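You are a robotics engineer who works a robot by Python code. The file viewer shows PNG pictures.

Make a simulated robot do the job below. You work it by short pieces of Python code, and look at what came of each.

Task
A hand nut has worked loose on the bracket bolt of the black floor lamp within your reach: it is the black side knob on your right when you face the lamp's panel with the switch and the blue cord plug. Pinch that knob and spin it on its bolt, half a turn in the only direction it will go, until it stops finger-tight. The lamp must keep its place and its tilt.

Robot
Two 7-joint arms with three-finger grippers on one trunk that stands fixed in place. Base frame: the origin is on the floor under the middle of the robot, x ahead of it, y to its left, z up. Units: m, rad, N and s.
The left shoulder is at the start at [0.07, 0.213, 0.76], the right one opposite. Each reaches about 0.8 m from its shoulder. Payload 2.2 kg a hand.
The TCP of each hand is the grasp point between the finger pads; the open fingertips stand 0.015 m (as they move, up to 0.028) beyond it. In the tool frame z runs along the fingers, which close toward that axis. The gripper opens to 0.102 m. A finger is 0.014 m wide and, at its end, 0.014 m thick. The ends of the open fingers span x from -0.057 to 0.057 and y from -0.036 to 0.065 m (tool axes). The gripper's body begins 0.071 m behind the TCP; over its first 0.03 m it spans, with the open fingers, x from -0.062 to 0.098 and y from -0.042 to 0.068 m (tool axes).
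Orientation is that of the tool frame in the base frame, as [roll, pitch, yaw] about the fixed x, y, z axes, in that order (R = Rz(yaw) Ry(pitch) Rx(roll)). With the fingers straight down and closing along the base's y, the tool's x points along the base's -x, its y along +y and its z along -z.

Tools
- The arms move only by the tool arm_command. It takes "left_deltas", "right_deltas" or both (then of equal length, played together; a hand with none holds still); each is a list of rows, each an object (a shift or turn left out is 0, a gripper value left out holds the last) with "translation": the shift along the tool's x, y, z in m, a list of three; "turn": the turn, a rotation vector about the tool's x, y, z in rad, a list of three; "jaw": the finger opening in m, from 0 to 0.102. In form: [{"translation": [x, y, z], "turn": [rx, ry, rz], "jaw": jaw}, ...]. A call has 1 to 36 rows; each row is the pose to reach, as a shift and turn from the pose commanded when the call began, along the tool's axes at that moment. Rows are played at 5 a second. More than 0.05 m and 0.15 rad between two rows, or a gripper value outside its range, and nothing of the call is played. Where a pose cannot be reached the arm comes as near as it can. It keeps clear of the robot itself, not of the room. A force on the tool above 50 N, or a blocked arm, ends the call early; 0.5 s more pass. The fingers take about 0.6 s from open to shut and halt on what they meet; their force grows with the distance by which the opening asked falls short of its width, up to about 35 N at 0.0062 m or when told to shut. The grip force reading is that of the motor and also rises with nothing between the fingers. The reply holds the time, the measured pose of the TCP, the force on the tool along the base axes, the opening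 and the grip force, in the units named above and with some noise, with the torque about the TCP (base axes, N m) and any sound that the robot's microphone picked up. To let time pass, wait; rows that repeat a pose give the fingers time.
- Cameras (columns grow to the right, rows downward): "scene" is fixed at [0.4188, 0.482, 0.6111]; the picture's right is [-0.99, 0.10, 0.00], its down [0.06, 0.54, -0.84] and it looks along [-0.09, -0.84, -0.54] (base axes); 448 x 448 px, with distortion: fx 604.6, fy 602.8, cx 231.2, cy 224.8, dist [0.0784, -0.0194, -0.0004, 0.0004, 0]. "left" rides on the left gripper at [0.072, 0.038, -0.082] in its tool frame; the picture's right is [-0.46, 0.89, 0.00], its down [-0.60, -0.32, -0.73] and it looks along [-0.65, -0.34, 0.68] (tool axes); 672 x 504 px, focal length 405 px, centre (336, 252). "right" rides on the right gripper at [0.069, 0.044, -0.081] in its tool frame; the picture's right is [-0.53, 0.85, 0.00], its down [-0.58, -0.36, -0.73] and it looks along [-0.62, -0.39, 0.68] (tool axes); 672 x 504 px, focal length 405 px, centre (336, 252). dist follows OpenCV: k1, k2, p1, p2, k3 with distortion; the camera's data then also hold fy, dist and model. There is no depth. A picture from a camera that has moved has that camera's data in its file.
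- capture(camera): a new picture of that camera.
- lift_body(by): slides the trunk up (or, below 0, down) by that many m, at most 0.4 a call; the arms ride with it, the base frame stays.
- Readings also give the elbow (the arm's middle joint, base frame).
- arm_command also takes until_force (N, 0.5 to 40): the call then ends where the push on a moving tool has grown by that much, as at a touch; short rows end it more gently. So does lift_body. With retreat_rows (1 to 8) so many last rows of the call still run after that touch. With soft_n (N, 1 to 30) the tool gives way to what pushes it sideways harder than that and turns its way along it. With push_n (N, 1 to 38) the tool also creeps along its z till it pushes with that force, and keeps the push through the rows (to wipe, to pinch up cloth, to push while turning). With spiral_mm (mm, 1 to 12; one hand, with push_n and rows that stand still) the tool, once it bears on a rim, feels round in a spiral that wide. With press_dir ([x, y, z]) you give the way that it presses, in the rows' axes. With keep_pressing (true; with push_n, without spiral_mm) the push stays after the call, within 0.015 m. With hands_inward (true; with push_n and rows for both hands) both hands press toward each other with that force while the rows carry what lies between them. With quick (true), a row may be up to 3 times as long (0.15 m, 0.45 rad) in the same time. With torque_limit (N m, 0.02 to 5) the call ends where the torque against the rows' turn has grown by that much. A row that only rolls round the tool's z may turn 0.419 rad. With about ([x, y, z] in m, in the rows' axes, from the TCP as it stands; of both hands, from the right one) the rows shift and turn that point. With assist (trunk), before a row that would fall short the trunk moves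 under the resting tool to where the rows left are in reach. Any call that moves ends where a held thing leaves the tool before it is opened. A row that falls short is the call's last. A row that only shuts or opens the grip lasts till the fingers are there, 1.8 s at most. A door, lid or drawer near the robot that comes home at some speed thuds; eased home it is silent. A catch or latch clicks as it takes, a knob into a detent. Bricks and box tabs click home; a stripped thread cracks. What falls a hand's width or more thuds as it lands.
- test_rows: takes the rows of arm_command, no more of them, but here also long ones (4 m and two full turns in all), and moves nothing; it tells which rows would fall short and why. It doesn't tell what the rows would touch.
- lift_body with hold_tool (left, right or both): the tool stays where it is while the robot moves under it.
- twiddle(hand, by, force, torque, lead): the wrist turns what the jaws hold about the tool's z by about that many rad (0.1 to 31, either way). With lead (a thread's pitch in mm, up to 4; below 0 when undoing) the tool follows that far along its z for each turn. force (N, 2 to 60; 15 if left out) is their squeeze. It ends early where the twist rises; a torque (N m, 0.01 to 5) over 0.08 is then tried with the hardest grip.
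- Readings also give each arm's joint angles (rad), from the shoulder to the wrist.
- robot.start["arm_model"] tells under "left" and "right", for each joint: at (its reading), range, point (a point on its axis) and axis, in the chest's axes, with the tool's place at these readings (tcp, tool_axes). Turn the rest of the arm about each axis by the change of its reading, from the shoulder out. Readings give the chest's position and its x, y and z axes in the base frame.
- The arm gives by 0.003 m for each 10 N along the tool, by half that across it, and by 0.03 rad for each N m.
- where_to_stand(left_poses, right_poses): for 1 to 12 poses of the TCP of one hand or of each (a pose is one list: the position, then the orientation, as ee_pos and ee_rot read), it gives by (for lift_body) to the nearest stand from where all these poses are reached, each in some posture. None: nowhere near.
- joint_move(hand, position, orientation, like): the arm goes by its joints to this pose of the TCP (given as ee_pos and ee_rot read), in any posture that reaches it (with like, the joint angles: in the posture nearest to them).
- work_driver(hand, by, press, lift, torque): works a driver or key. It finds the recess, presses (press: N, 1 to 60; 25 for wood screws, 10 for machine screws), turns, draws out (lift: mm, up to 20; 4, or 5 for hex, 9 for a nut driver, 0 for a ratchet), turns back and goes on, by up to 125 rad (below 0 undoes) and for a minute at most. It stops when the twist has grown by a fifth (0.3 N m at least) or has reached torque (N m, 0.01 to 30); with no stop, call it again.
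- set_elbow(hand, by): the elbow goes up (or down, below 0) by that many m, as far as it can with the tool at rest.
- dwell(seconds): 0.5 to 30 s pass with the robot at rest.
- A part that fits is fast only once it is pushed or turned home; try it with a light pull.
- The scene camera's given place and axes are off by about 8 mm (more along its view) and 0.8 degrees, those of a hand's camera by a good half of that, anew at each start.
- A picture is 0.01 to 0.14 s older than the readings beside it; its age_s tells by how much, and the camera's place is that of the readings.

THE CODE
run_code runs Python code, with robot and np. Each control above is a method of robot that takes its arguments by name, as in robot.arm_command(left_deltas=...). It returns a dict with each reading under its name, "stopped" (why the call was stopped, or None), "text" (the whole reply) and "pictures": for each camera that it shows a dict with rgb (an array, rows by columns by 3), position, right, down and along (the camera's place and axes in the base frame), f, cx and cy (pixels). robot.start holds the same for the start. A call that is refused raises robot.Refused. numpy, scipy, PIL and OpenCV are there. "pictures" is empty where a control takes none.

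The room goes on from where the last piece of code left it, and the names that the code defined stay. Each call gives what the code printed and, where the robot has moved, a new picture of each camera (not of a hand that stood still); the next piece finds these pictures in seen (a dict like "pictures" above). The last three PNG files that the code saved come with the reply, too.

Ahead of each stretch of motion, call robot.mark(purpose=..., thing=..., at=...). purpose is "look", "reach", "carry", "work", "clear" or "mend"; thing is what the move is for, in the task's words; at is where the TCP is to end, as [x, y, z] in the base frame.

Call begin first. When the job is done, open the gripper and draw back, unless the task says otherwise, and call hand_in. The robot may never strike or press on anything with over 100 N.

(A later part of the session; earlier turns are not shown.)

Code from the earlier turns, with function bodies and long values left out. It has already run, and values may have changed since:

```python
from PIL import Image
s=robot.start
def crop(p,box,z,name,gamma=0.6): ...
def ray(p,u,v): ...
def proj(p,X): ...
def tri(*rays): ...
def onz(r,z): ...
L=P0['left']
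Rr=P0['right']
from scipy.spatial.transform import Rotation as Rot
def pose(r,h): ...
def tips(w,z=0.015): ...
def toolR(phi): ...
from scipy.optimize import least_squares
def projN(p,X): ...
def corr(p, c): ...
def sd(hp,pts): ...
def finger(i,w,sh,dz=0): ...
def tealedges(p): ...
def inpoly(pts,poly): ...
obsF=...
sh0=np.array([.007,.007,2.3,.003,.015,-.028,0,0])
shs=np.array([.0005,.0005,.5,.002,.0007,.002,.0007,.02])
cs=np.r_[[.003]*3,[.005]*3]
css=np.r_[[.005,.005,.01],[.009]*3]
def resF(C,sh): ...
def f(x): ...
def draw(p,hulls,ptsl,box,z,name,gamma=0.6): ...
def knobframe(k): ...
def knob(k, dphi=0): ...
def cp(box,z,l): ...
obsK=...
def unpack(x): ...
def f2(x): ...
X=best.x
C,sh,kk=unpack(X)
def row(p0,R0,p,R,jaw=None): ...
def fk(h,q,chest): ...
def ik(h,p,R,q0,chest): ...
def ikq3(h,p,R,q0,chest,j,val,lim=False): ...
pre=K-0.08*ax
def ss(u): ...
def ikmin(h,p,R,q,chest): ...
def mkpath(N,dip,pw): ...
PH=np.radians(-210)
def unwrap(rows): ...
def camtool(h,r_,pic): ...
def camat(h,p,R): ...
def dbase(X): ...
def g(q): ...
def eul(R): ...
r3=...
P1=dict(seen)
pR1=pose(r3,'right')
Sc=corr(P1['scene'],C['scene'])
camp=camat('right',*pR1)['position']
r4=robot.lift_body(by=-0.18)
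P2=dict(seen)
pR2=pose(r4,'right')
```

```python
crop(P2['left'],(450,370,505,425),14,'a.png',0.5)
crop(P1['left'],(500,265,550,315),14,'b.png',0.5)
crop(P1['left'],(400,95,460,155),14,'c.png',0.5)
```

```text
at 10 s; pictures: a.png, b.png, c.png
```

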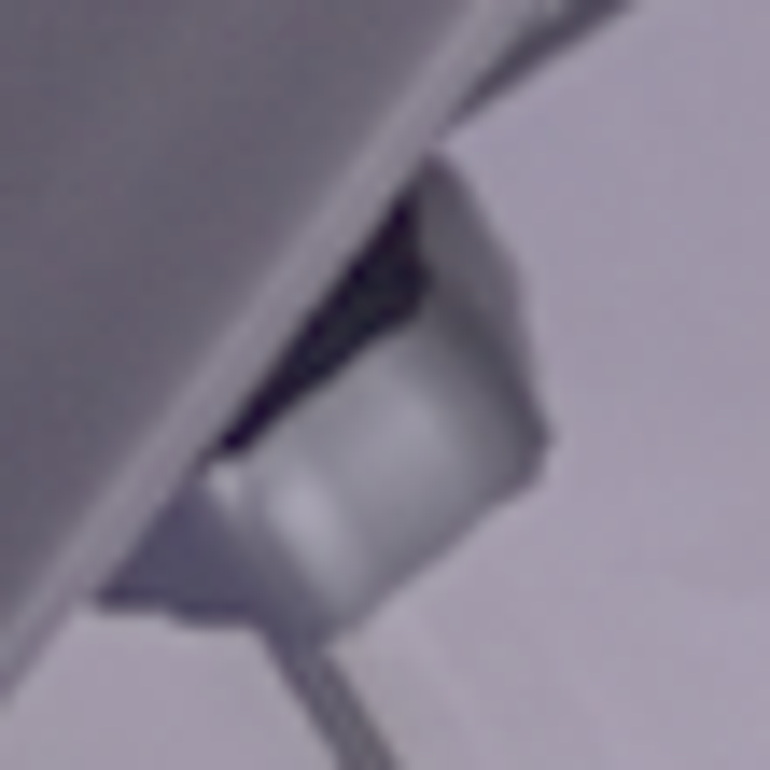

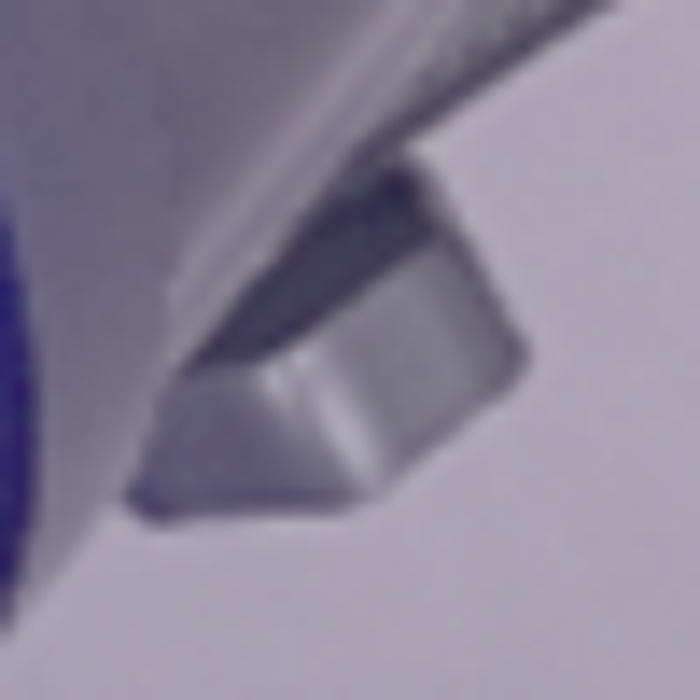

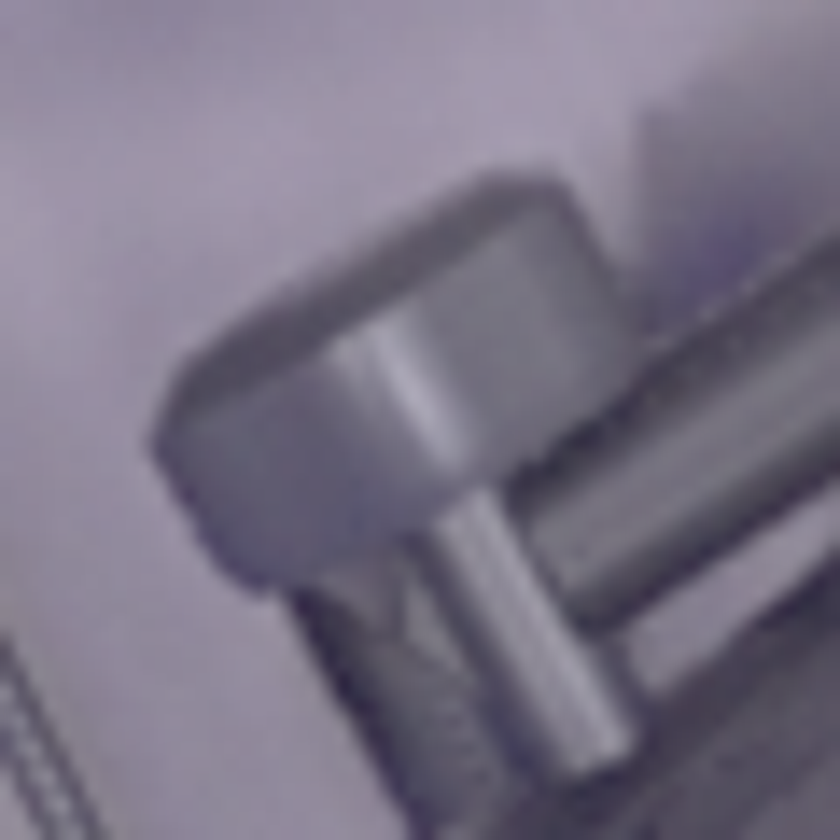

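```python
def knob2(k,D=0,dphi=0):
    # k: x,y,z,yaw,pitch,phase,Rv,T,delta ; vertices 0..11 outer face, 12..23 inner
    t=(k[5]+dphi+np.arange(6)[:,None]*np.pi/3+np.array([-1,1])*k[8]).ravel()
    P=np.vstack([np.c_[k[6]*np.cos(t),k[6]*np.sin(t),np.full(12,z+D)] for z in (-k[7]/2,k[7]/2)])
    return P@knobframe(k).T+k[:3]
k0=np.array([.489,-.026,.1344,np.radians(47.4),0,np.radians(30),.020,.016,.1,.256,np.radians(30)]); ks=np.array([.02,.02,.02,.03,.003,.1,.003,.004,.05,.02,.02])
obsK2=obsK+[('left',P2['left'],cp((305,165),12,[(152,500),(225,375),(400,270),(530,190),(680,172),(735,255),(720,385),(655,470),(400,625),(295,662),(240,635)])),
 ('left',P1['left'],cp((400,95),14,[(145,450),(185,360),(330,260),(490,172),(555,175),(640,320),(630,375),(255,600),(215,565)]))]
obsFar=[('left',L,cp((510,240),12,[(380,200),(500,260),(518,300),(515,510),(380,650)])),
 ('left',P2['left'],cp((450,370),14,[(445,160),(515,270),(552,440),(530,490),(340,640),(190,625),(100,608)])),
 ('left',P1['left'],cp((500,265),14,[(420,160),(530,350),(520,385),(380,495),(340,512),(160,527),(122,497)]))]
vo=cp((255,25),8,[(345,257),(742,240),(275,305),(822,283),(142,622),(153,712),(1000,592),(1000,680),(352,966),(430,1006),(755,998),(828,955)])
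vi=cp((255,25),8,[(372,154),(725,140),(297,203),(805,180),(160,518),(980,487)])
pr=projN(corr(P2['right'],C['right']),knob2(k0))+[2,3]
io=[int(np.argmin(np.linalg.norm(pr[:12]-v,axis=1))) for v in vo]; ii=[12+int(np.argmin(np.linalg.norm(pr[12:]-v,axis=1))) for v in vi]; print(io,ii)
obsV=[('right',P2['right'],np.vstack([vo,vi]),io+ii)]
def addF(cam,pic,hp,w,tol=2.0,zmax=None):
    e=tealedges(pic); pc=corr(pic,C[cam])
    for i in range(3):
        F=finger(i,w,sh); sh_=sh.copy(); sh_[5]=-0.004
        d=sd(projN(pc,F@hp[1].T+hp[0]),e); d2=sd(projN(pc,finger(i,w,sh_)@hp[1].T+hp[0]),e)
        obsF.append((cam,pic,hp,w,i,e[(abs(d)<tol)&(d2<tol)]))
obsF=obsF[:10]
addF('left',P2['left'],pR2,.0998); addF('scene',P1['scene'],pR1,.0998); addF('scene',P2['scene'],pR2,.0998)
print([len(o[-1]) for o in obsF])
def unpack(x): return {'left':x[:6]*cs,'right':x[6:12]*cs,'scene':x[12:18]*css},sh0+x[18:26]*shs,k0+x[26:37]*ks
def f3(x):
    C,sh,k=unpack(x); kf=k.copy(); kf[5]=k[10]
    return np.r_[resF(C,sh),np.concatenate([sd(projN(corr(p,C[c]),knob2(k)),pts)/0.8 for c,p,pts in obsK2]),
      np.concatenate([sd(projN(corr(p,C[c]),knob2(kf,k[9])),pts)/0.8 for c,p,pts in obsFar]),
      np.concatenate([(projN(corr(p,C[c]),knob2(k)[idx])-pts).ravel()/0.8 for c,p,pts,idx in obsV]),x]
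r=least_squares(f3,np.r_[X[:26],np.zeros(11)],loss='soft_l1',max_nfev=40)
X3=r.x;C,sh,kk2=unpack(X3);print(r.cost,C,sh,'\n',kk2,np.degrees(kk2[[3,4,5,8,10]]))
cov=np.linalg.inv(r.jac.T@r.jac); print('sd',np.sqrt(np.diag(cov))[26:]*ks)
print('knob in tool',pR2[1].T@(kk2[:3]-pR2[0]))
draw(P2['right'],[projN(corr(P2['right'],C['right']),knob2(kk2)),projN(corr(P2['right'],C['right']),knob2(kk2)[:12])],[],(255,25,400,165),6,'a.png',0.5)
draw(P2['left'],[projN(corr(P2['left'],C['left']),knob2(kk2))],[],(305,165,390,250),9,'b.png',0.5)
```

```text
[5, 6, 4, 7, 3, 2, 8, 9, 1, 0, 11, 10] [17, 18, 16, 19, 15, 20]
[122, 124, 119, 117, 123, 114, 34, 42, 41, 29, 6, 3, 14, 21, 18, 22, 19, 19, 18]
259.72375083588526 {'left': array([-0.0059, -0.004 ,  0.0083, -0.0021,  0.0107,  0.0036]), 'right': array([ 0.0034, -0.0006,  0.0075,  0.0016,  0.0093,  0.0005]), 'scene': array([-0.0066,  0.0024,  0.0024, -0.0102, -0.0041,  0.0071])} [ 0.0072  0.0069  1.9209  0.0029  0.0144 -0.028   0.0008 -0.025 ] 
 [ 0.4879 -0.0253  0.1355  0.8162 -0.0007  0.5192  0.0209  0.0137  0.1015
  0.2493  0.5228] [46.7636 -0.0425 29.7475  5.8133 29.9564]
sd [0.0002 0.0003 0.0002 0.0033 0.0028 0.0052 0.0001 0.0004 0.0048 0.001
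 0.0191]
knob in tool [-0.0001 -0.0001  0.0793]
at 10 s; pictures: a.png, b.png
```

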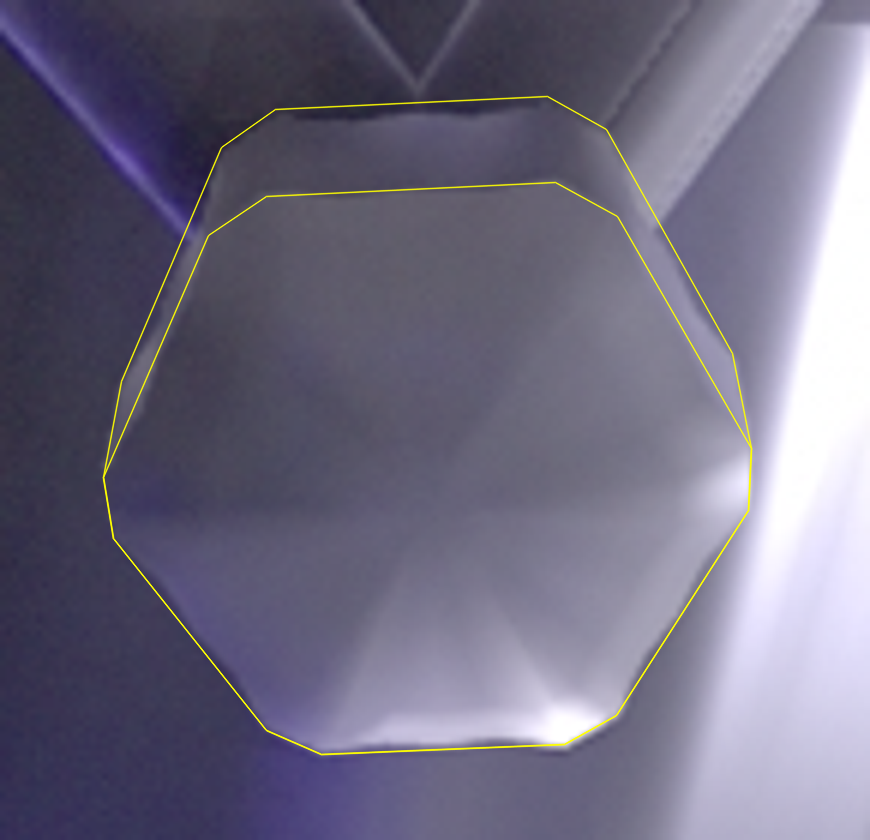

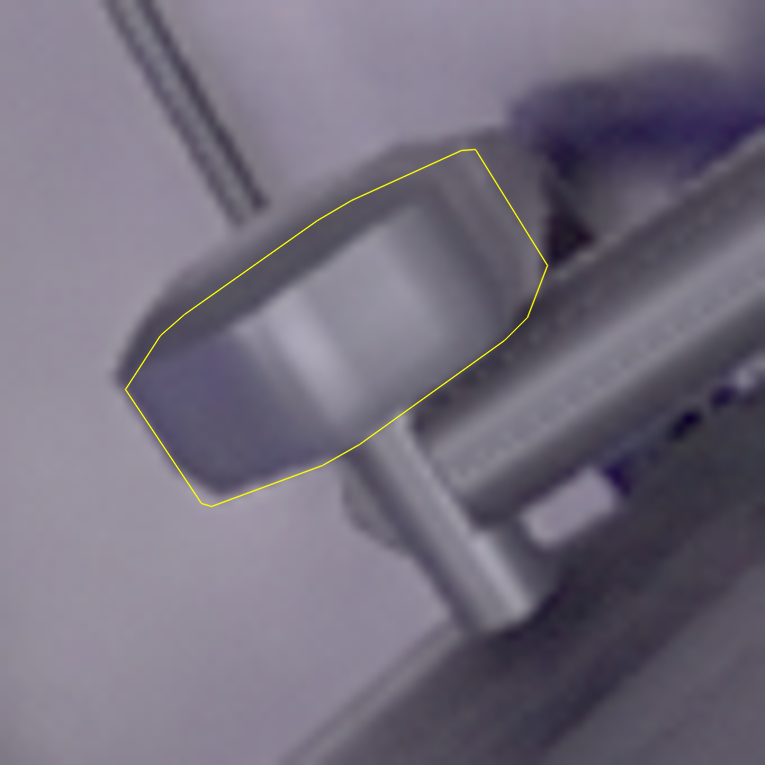

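```python
c1=robot.capture(camera="left"); c2=robot.capture(camera="right")
print(c1['text']); print(c1.keys())
for k,c in [('left',c1),('right',c2)]:
    print({a:b for a,b in c['pictures'][k].items() if a!='rgb'}); print({a:b for a,b in P2[k].items() if a!='rgb'})
PL=c1['pictures']['left'];PR=c2['pictures']['right']
draw(PR,[projN(corr(PR,C['right']),knob2(kk2)),projN(corr(PR,C['right']),knob2(kk2)[:12])],[],(255,25,400,165),8,'a.png',0.5)
draw(PL,[projN(corr(PL,C['left']),knob2(kk2))],[],(305,165,390,250),12,'b.png',0.5)
```

```text
taken
dict_keys(['stopped', 'text', 'taken', 'pictures'])
{'position': array([0.2475, 0.1195, 0.38  ]), 'right': array([-0.0775,  0.8146, -0.5748]), 'down': array([0.6684, 0.4703, 0.5764]), 'along': array([ 0.7398, -0.3394, -0.581 ]), 'f': 405.4, 'cx': 336.0, 'cy': 252.0, 'age_s': 0.054}
{'position': array([0.2475, 0.1195, 0.38  ]), 'right': array([-0.0775,  0.8146, -0.5748]), 'down': array([0.6684, 0.4703, 0.5764]), 'along': array([ 0.7398, -0.3394, -0.581 ]), 'f': 405.4, 'cx': 336.0, 'cy': 252.0, 'age_s': 0.054}
{'position': array([ 0.377 , -0.1429,  0.0539]), 'right': array([-0.7359,  0.676 ,  0.039 ]), 'down': array([-0.4743, -0.5558,  0.6827]), 'along': array([0.4832, 0.4839, 0.7296]), 'f': 405.4, 'cx': 336.0, 'cy': 252.0, 'age_s': 0.035}
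{'position': array([ 0.377 , -0.1429,  0.0539]), 'right': array([-0.7359,  0.676 ,  0.039 ]), 'down': array([-0.4743, -0.5558,  0.6827]), 'along': array([0.4832, 0.4839, 0.7296]), 'f': 405.4, 'cx': 336.0, 'cy': 252.0, 'age_s': 0.035}
at 10 s; pictures: a.png, b.png
```

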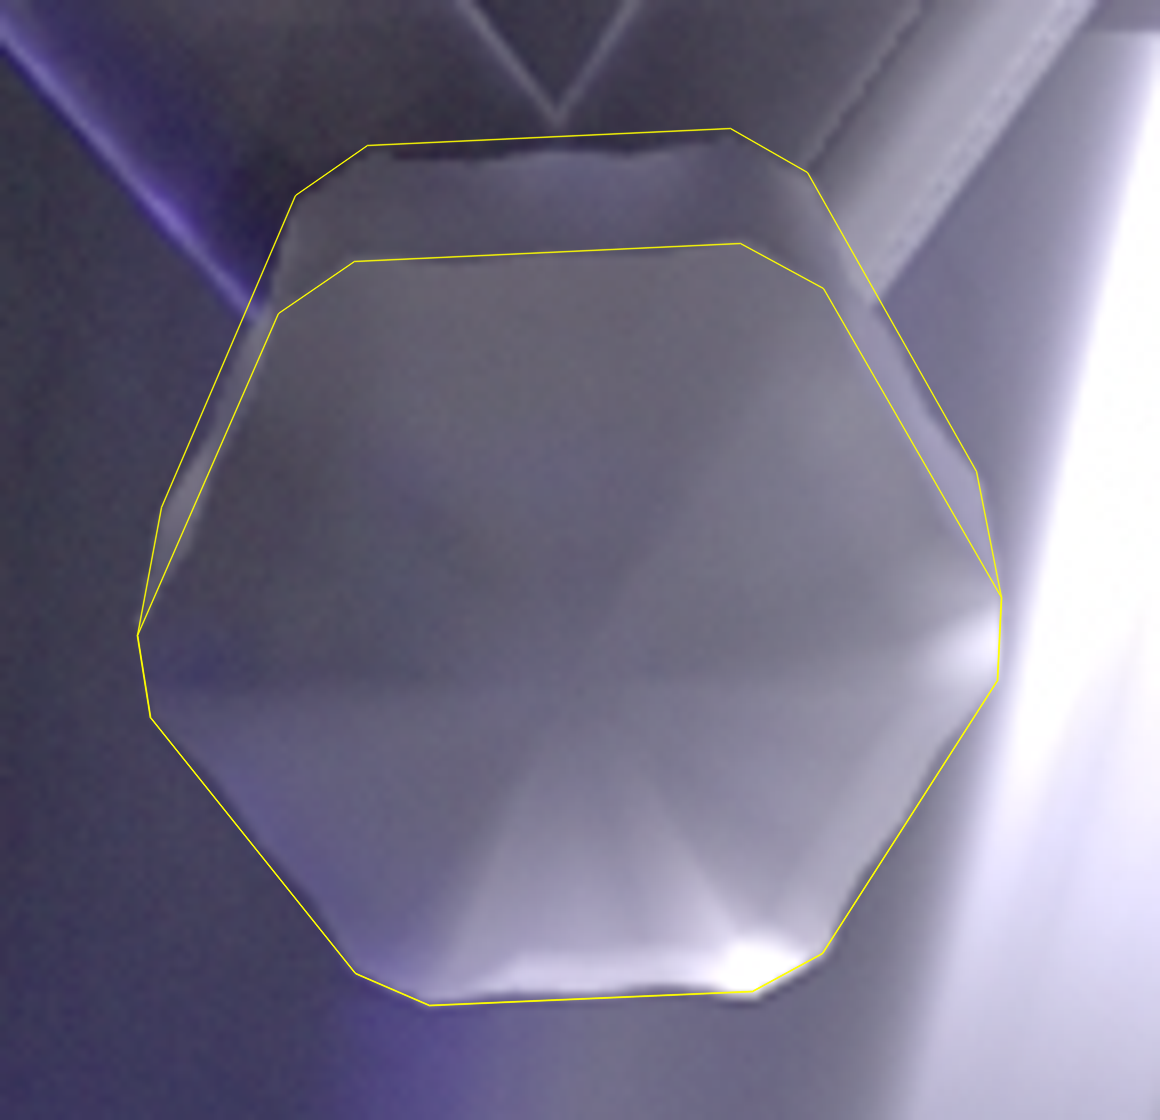

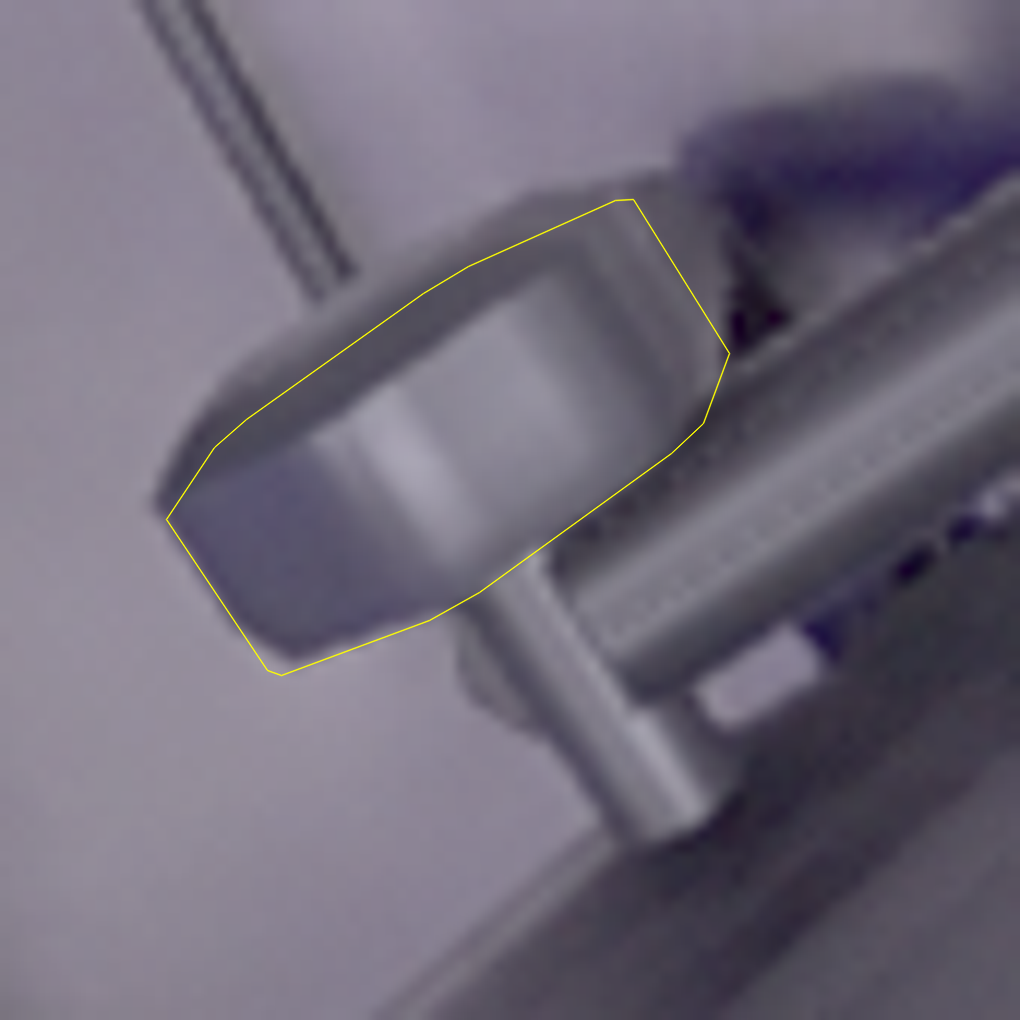

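```python
def nominal(h,r_,pic):
    p,R=pose(r_,h); M=np.c_[pic['right'],pic['down'],pic['along']]; U,_,Vt=np.linalg.svd(M)
    return R.T@(pic['position']-p),R.T@(U@Vt)
NM={'left':nominal('left',s,L),'right':nominal('right',s,Rr)}
def toolfrom(h,pic):
    t,M=NM[h]; A=np.c_[pic['right'],pic['down'],pic['along']]; U,_,Vt=np.linalg.svd(A); R=U@Vt@M.T
    return pic['position']-R@t,R
pc_,Rc_=toolfrom('right',PR); print(pc_,pR2[0],Rc_[:,2],np.degrees(np.arctan2(Rc_[1,2],Rc_[0,2])))
K=kk2[:3].copy(); yaw=np.radians(47.0); ax=np.array([np.cos(yaw),np.sin(yaw),0]); nn=np.array([-ax[1],ax[0],0])
Rg=toolR(PH); tgt=K-0.0235*ax
print('row',row(pc_,Rc_,tgt,Rg))
rv=Rot.from_matrix(Rc_.T@Rg).as_rotvec()
us=[.08,.22,.4,.58,.74,.87,.96,1]
rows=[row(pc_,Rc_,pc_+(tgt-pc_)*u,Rc_@Rot.from_rotvec(rv*u).as_matrix(),0.0998+(0.052-0.0998)*min(1,u/0.74)) for u in us]
t_=robot.test_rows(right_deltas=rows)['text']; print(t_)
if 'every row' in t_:
    robot.mark(purpose="reach",thing="black side knob (hand nut) of the floor lamp",at=[float(v) for v in tgt])
    r5=robot.arm_command(right_deltas=rows,until_force=5)
    print(r5['text'])
```

```text
[ 0.4345 -0.0826  0.136 ] [ 0.4343 -0.0838  0.1357] [ 0.6765  0.7364 -0.0021] 47.42777945246546
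row {'translation': [0.0005406741924326899, -0.00015600697169422642, 0.05479776247596142], 'turn': [0.007490946920315185, 0.0019621129162495595, 0.0022004702299561747]}
every row is in reach
t: 12.5
left_ee_pos: [0.3308, 0.0795, 0.3086]
left_ee_rot: [-2.6, -0.298, -2.658]
left_force: [-0.3, -1.1, -0.3]
left_ft_torque: [0.0, 0.0, 0.01]
left_width: 0.0998
left_grasp_force: 0.0
left_joint angles: [0.271, 0.62, -0.431, 2.358, 1.197, -1.649, 1.595]
left_elbow: [0.1613, 0.38, 0.3411]
right_ee_pos: [0.4725, -0.0448, 0.1342]
right_ee_rot: [-1.564, 1.052, -0.745]
right_force: [-0.6, -0.6, -0.4]
right_ft_torque: [0.03, -0.01, 0.01]
right_width: 0.0499
right_grasp_force: 0.0
right_joint angles: [0.396, 0.525, -1.333, 1.176, 0.744, 0.698, -0.569]
right_elbow: [0.182, -0.3421, 0.3275]
right joints allow a turn about the tool's z of: [3.665, -2.618]
trunk travel left (down, up): [-0.115, 0.825]
chest position: [0.0004, -0.0009, 0.5782]
chest axes: [[1.0, 0.0, 0.0], [0.0, 1.0, 0.0], [0.0, 0.0, 1.0]]
at 12 s; pictures: scene, right
```

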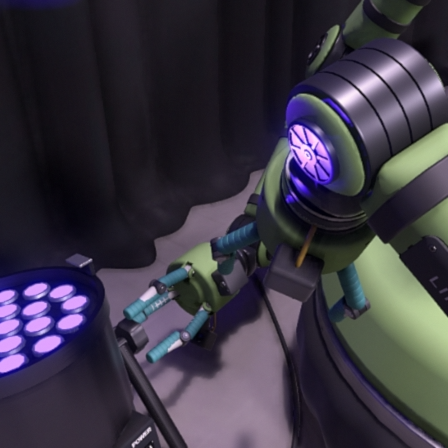

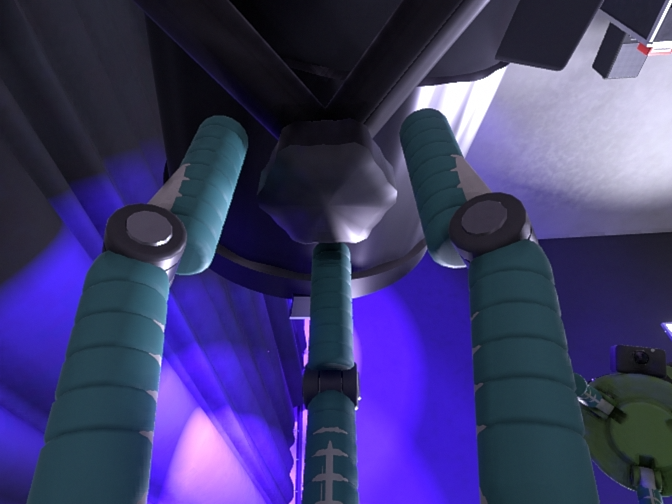

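```python
P3=dict(seen); P3['left']=robot.capture(camera='left')['pictures']['left']
p3,R3=toolfrom('right',P3['right']); print(p3,'knob in tool',R3.T@(K-p3))
W=0.0499
for k,box,z,nm in [('right',(170,90,490,300),4,'a.png'),('left',(260,100,420,260),7,'b.png')]:
    pc=corr(P3[k],C[k])
    hl=[projN(pc,finger(i,W,sh,0.011)@R3.T+p3) for i in range(3)]+[projN(pc,knob2(kk2))]
    draw(P3[k],hl,[],box,z,nm,0.5)
crop(P3['right'],(245,105,415,260),7,'c.png',0.45)
```

```text
[ 0.4714 -0.0426  0.1339] knob in tool [-0.0012 -0.0009  0.0238]
at 12 s; pictures: a.png, b.png, c.png
```

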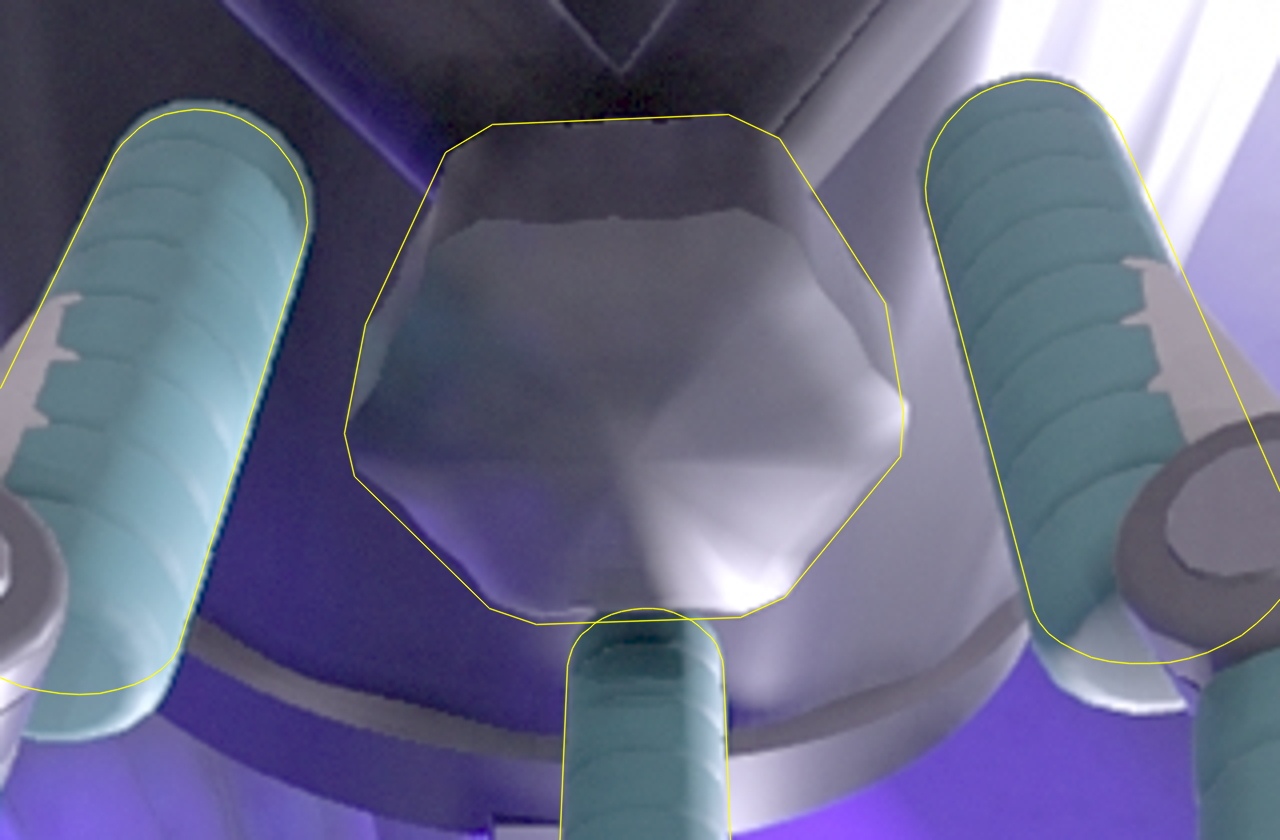

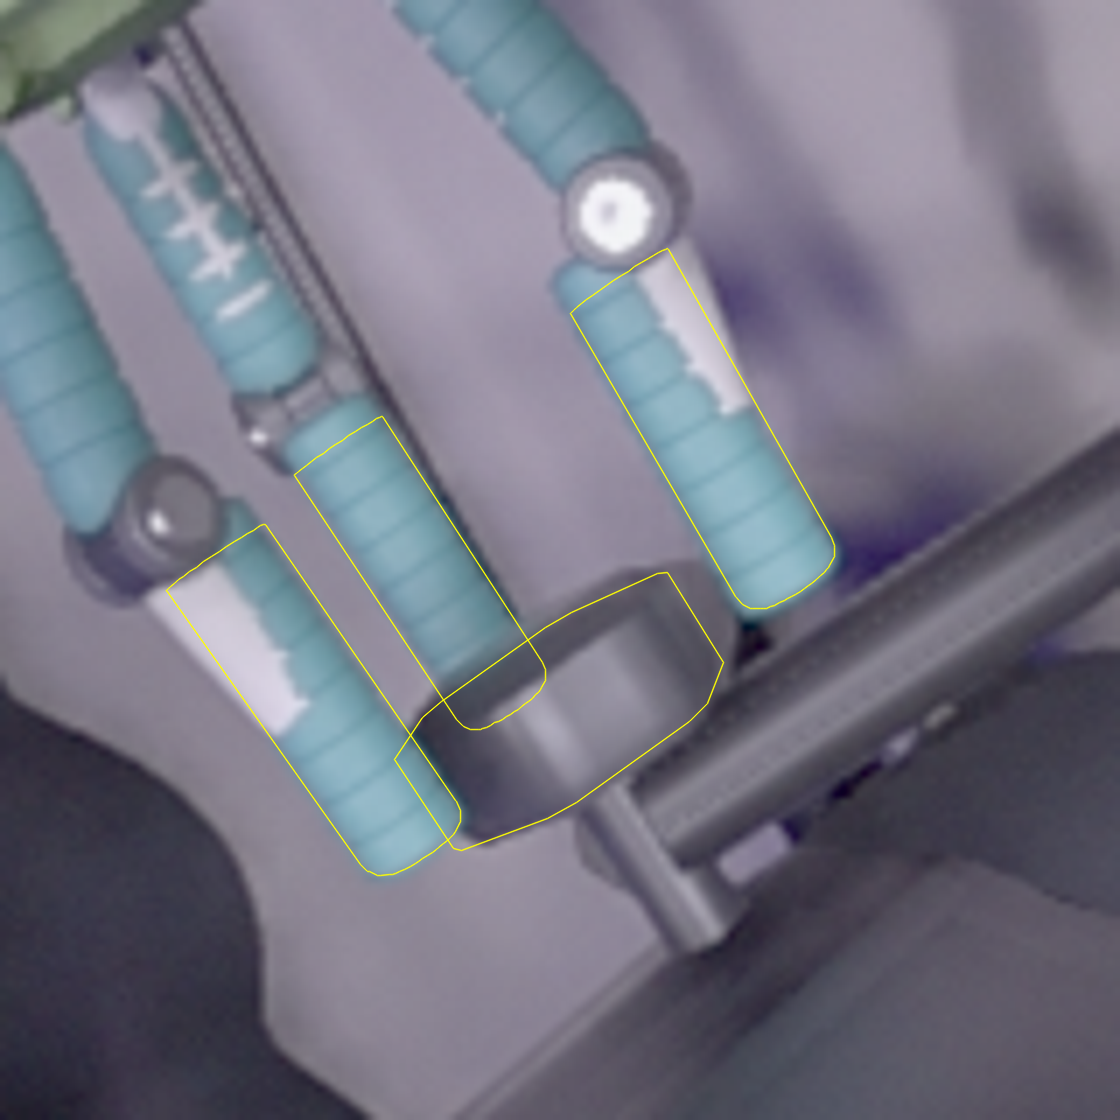

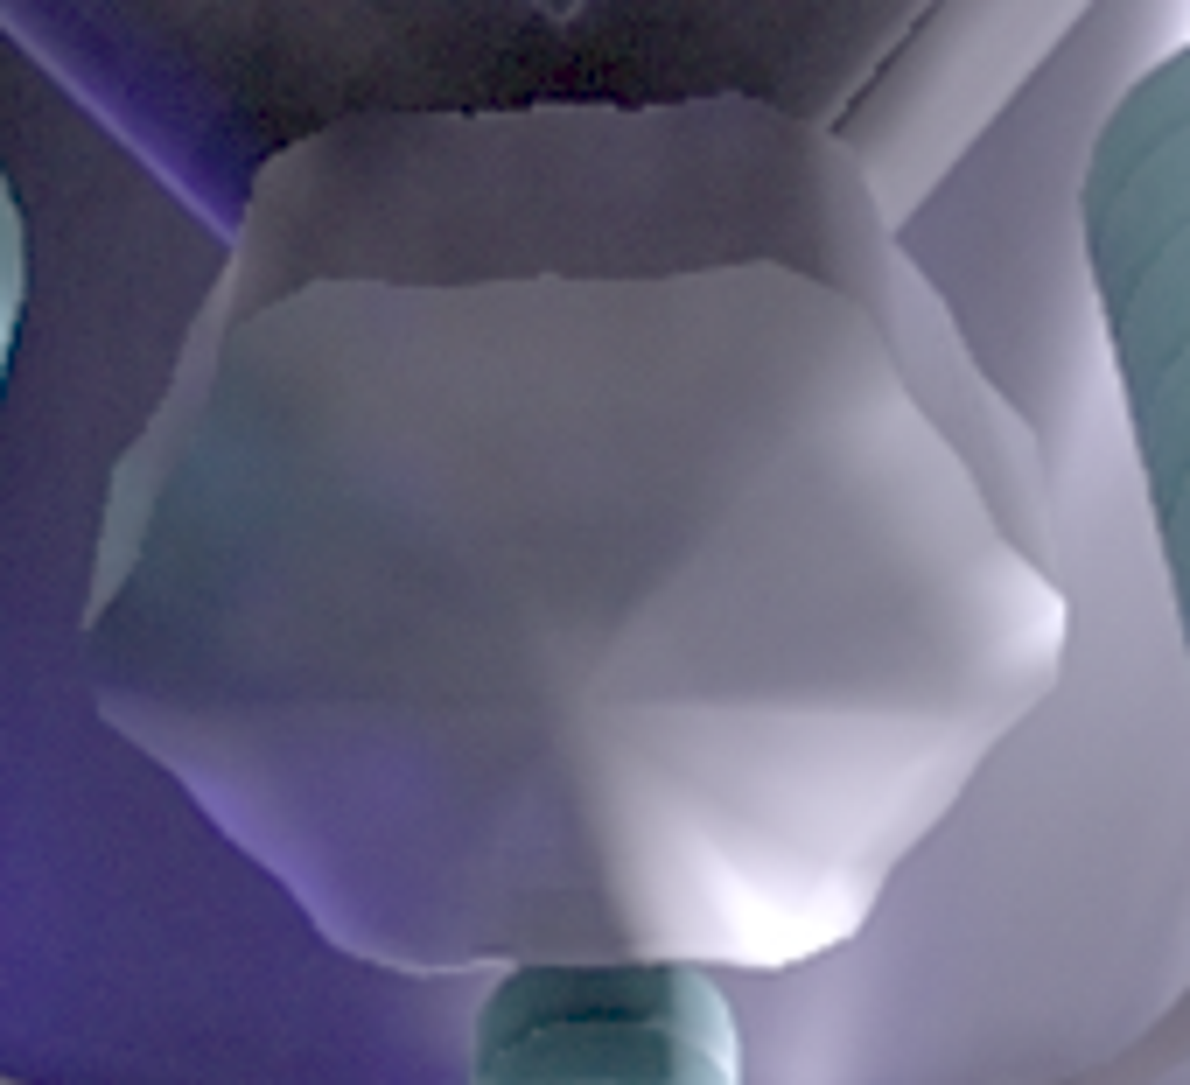

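```python
vo3=cp((245,105),7,[(315,281),(768,261),(235,325),(860,305),(85,632),(100,710),(1066,603),(1055,680),(332,945),(425,973),(775,968),(858,932)])
vi3=cp((245,105),7,[(355,114),(735,93),(262,165),(848,150),(115,468),(1035,432)])
obsV=obsV[:1]+[('right',P3['right'],np.vstack([vo3,vi3]),io+ii)]
e=tealedges(P3['right']); pc3=corr(P3['right'],C['right']); f3pts=[]
for i in range(3):
    sh_=sh.copy(); sh_[5]=-0.004
    d=sd(projN(pc3,finger(i,W,sh,.011)@R3.T+p3),e); d2=sd(projN(pc3,finger(i,W,sh_,.011)@R3.T+p3),e)
    f3pts.append(e[(abs(d)<3.5)&(d2<3.5)])
print([len(a) for a in f3pts])
def f4(x):
    C,sh,k=unpack(x[:37]); pc=corr(P3['right'],C['right'])
    ex=[sd(projN(pc,finger(i,W+x[38]*.002,sh,.011+x[37]*.002)@R3.T+p3),f3pts[i])/np.sqrt(max(len(f3pts[i])/12,1))/0.5 for i in range(3) if len(f3pts[i])]
    return np.r_[f3(x[:37]),np.concatenate(ex),x[37:]]
r=least_squares(f4,np.r_[X3,0,0],loss='soft_l1',max_nfev=30)
X4=r.x;C,sh,kk3=unpack(X4[:37]);print(r.cost,C['right'],sh,'\n',kk3,np.degrees(kk3[[3,4,5,8,10]]),'dz',.011+X4[37]*.002,'w',W+X4[38]*.002)
print('knob in tool',R3.T@(kk3[:3]-p3),'axis in tool',R3.T@knobframe(kk3)[:,2])
pc=corr(P3['right'],C['right'])
print(np.round(projN(pc,knob2(kk3)[io+ii])-np.vstack([vo3,vi3]),1).T)
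def f5(z):
    k=kk3.copy();k[:3]=z[:3];k[5]=z[3]
    return (projN(pc,knob2(k)[io])-vo3).ravel()
z=least_squares(f5,np.r_[kk3[:3],kk3[5]]).x; print('this view alone',R3.T@(z[:3]-p3),np.degrees(z[3]))
print('finger angles from up',[np.degrees(np.arctan2(v@knobframe(kk3)[:,1],v@knobframe(kk3)[:,0])) for v in (R3@tips(0.04,0).T).T])
```

```text
[71, 72, 70]
394.1159363212827 [ 0.0031 -0.0002  0.0073  0.0039  0.0116  0.0005] [ 0.0071  0.0069  1.9285  0.0028  0.0142 -0.028   0.0009 -0.0238] 
 [ 0.4878 -0.0251  0.1355  0.8177  0.0001  0.5185  0.021   0.0127  0.1029
  0.2491  0.5178] [46.8507  0.0086 29.7052  5.8973 29.6667] dz 0.011803600352708242 w 0.049378738772860885
knob in tool [-0.0014 -0.0008  0.024 ] axis in tool [0.0032 0.0018 1.    ]
[[ 0.7 -0.  -0.6  0.7 -0.4  0.  -0.8 -0.2  0.4 -1.1 -0.2 -0.9 -2.   2.9
  -0.6 -0.3  0.2 -0.7]
 [ 0.2  0.5  1.4  0.6  1.3  1.1  0.2  0.4  0.5  0.6 -0.4 -0.2 -0.1  0.4
  -0.1 -1.4 -0.5 -0.4]]
this view alone [-0.0012 -0.0006  0.0239] 29.69323129239529
finger angles from up [np.float64(-119.85638322953962), np.float64(0.14345240872040482), np.float64(120.14327900029686)]
at 12 s; pictures: none, as the robot has not moved
```

```python
d=np.array([-0.0013,-0.0007,0.0015])
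rows=[{'translation':[float(v) for v in d*u],'jaw':j} for u,j in [(.6,.047),(1,.0425),(1,.0385),(1,.035),(1,.035),(1,.035),(1,.035)]]
robot.mark(purpose="reach",thing="black side knob (hand nut): pinch it",at=[float(v) for v in p3+R3@d])
r6=robot.arm_command(right_deltas=rows)
print(r6['text'])
```

```text
t: 14.3
left_ee_pos: [0.3308, 0.0794, 0.3086]
left_ee_rot: [-2.6, -0.298, -2.658]
left_force: [-0.3, -0.5, -0.7]
left_mean force: [0.03, -0.04, 0.17]
left_ft_torque: [-0.01, -0.01, 0.0]
left_width: 0.0998
left_grasp_force: 0.0
left_joint angles: [0.271, 0.62, -0.431, 2.358, 1.197, -1.649, 1.593]
left_elbow: [0.1613, 0.38, 0.3411]
right_ee_pos: [0.4733, -0.0422, 0.1357]
right_ee_rot: [-1.564, 1.052, -0.742]
right_force: [-2.6, 0.5, -0.1]
right_mean force: [-2.1, 0.47, 0.19]
right_ft_torque: [0.03, 0.0, 0.0]
right_width: 0.0357
right_grasp_force: 15.9
right_joint angles: [0.4, 0.525, -1.335, 1.18, 0.742, 0.693, -0.564]
right_elbow: [0.1849, -0.343, 0.3305]
right joints allow a turn about the tool's z of: [3.665, -2.618]
trunk travel left (down, up): [-0.115, 0.825]
chest position: [0.0004, -0.0009, 0.5782]
chest axes: [[1.0, 0.0, 0.0], [0.0, 1.0, 0.0], [0.0, 0.0, 1.0]]
at 14 s; pictures: scene, right
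```

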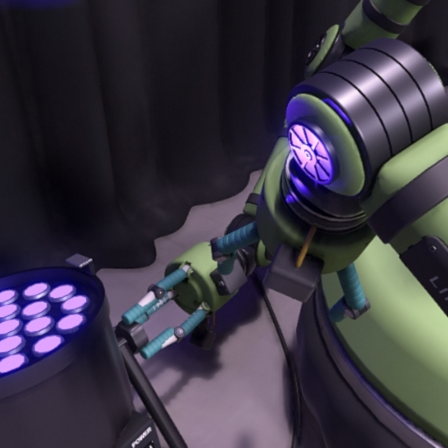

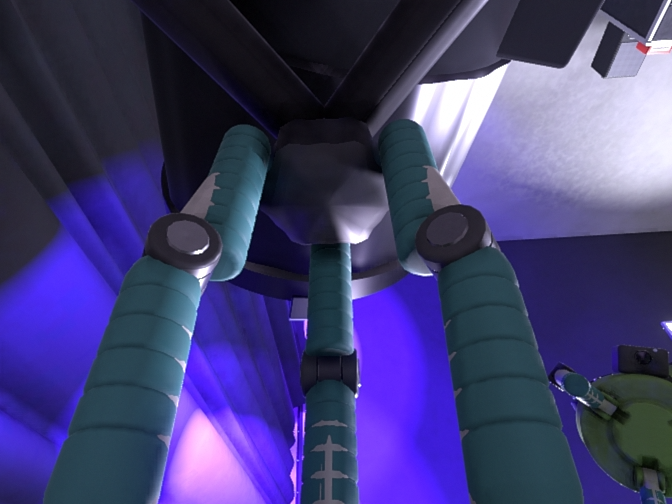

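```python
Lref=robot.capture(camera='left')['pictures']['left']
robot.mark(purpose="work",thing="black side knob (hand nut): spin it finger-tight",at=r6['right_ee_pos'])
r7=robot.arm_command(right_deltas=[{'turn':[0,0,a]} for a in [.02,.05,.09,.14,.19]],torque_limit=0.15)
def brief(r_):
    print('stopped:',r_['stopped']); print('\n'.join(l for l in r_['text'].split('\n') if not l.startswith(('left_','chest','trunk'))))
    p,R=pose(r_,'right'); print('torque about axis %.3f'%(np.array(r_['right_ft_torque'])@ax),'roll %.3f'%((np.arctan2(R[:,0]@-nn,R[2,0])-PH+.5)%(2*np.pi)-.5))
brief(r7)
Ln=robot.capture(camera='left')['pictures']['left']
def cmp(A,B,box,z,name):
    a=(255*(A['rgb']/255.)**.55);b=(255*(B['rgb']/255.)**.55)
    im=np.dstack([a.mean(2),b.mean(2),b.mean(2)]).astype(np.uint8)
    im=Image.fromarray(im).crop(box); im.resize((im.width*z,im.height*z),Image.BICUBIC).save(name)
cmp(P3['left'],Ln,(240,90,610,500),3,'a.png'); crop(Ln,(260,100,420,260),6,'b.png',0.5)
```

```text
stopped: None
t: 16.7
right_ee_pos: [0.4733, -0.0423, 0.1359]
right_ee_rot: [-1.574, 1.241, -0.749]
right_force: [-0.7, 3.6, -0.3]
right_ft_torque: [-0.15, 0.09, -0.1]
right_width: 0.0357
right_grasp_force: 15.5
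right_joint angles: [0.415, 0.532, -1.363, 1.187, 0.778, 0.695, -0.398]
right_elbow: [0.1877, -0.3425, 0.3309]
right joints allow a turn about the tool's z of: [3.491, -2.793]
torque about axis -0.036 roll 0.194
at 17 s; pictures: scene, right, a.png, b.png
```

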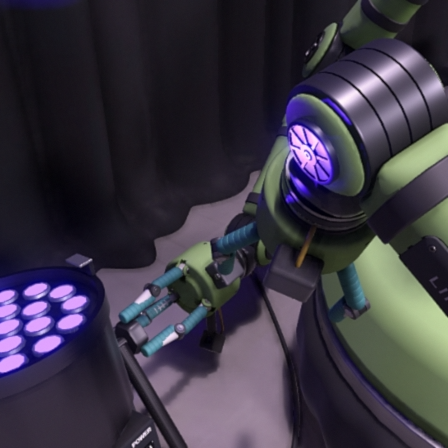

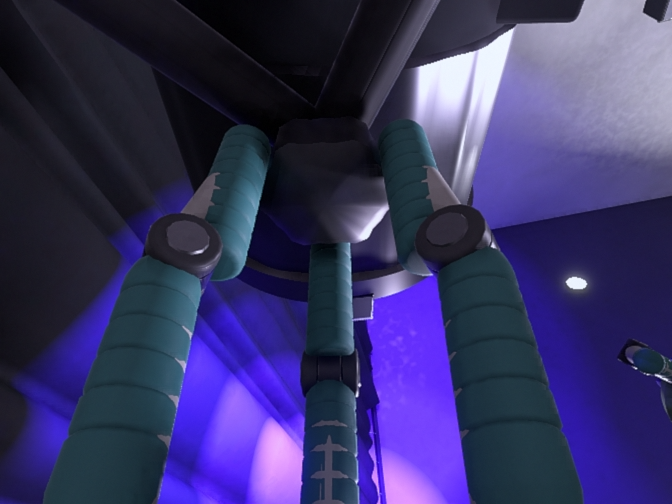

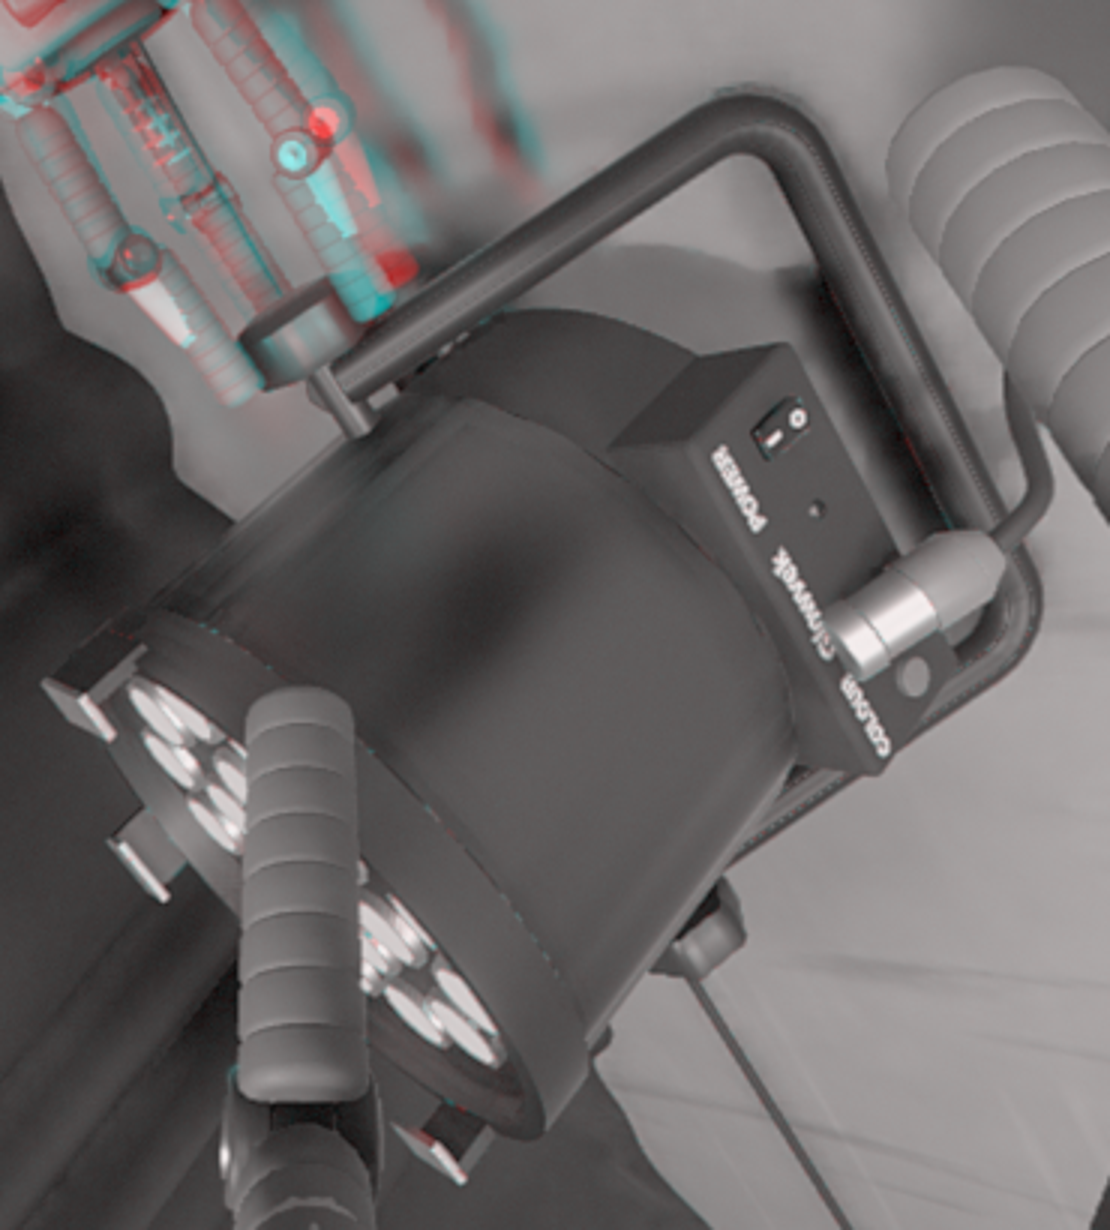

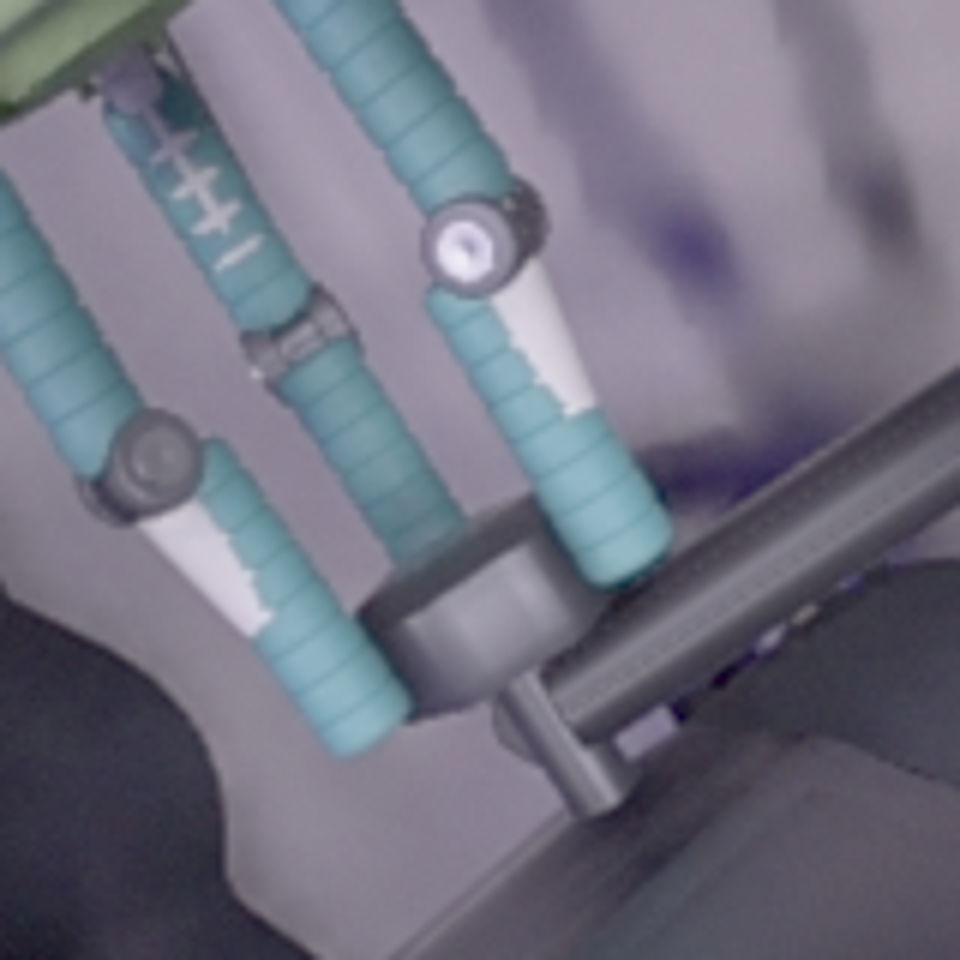

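```python
st=[.05,.09]+[.125]*17+[.11,.09,.07,.05,.035,.025]
A=np.cumsum(st); print(len(A),A[-1]+.19)
r8=robot.arm_command(right_deltas=[{'turn':[0,0,float(a)]} for a in A],torque_limit=0.15)
brief(r8)
Ln=robot.capture(camera='left')['pictures']['left']
cmp(P3['left'],Ln,(240,90,610,500),2,'a.png'); crop(Ln,(260,100,420,260),6,'b.png',0.5)
```

```text
25 2.8349999999999995
stopped: None
t: 23.1
right_ee_pos: [0.4721, -0.0439, 0.1337]
right_ee_rot: [1.577, -0.741, 2.39]
right_force: [3.6, 1.2, -3.2]
right_ft_torque: [-0.27, 0.09, 0.16]
right_width: 0.0357
right_grasp_force: 15.9
right_joint angles: [0.618, 0.536, -1.742, 1.189, 1.154, 0.846, 2.091]
right_elbow: [0.2257, -0.347, 0.351]
right joints allow a turn about the tool's z of: [0.873, -5.585]
torque about axis -0.118 roll 2.835
at 23 s; pictures: scene, right, a.png, b.png
```

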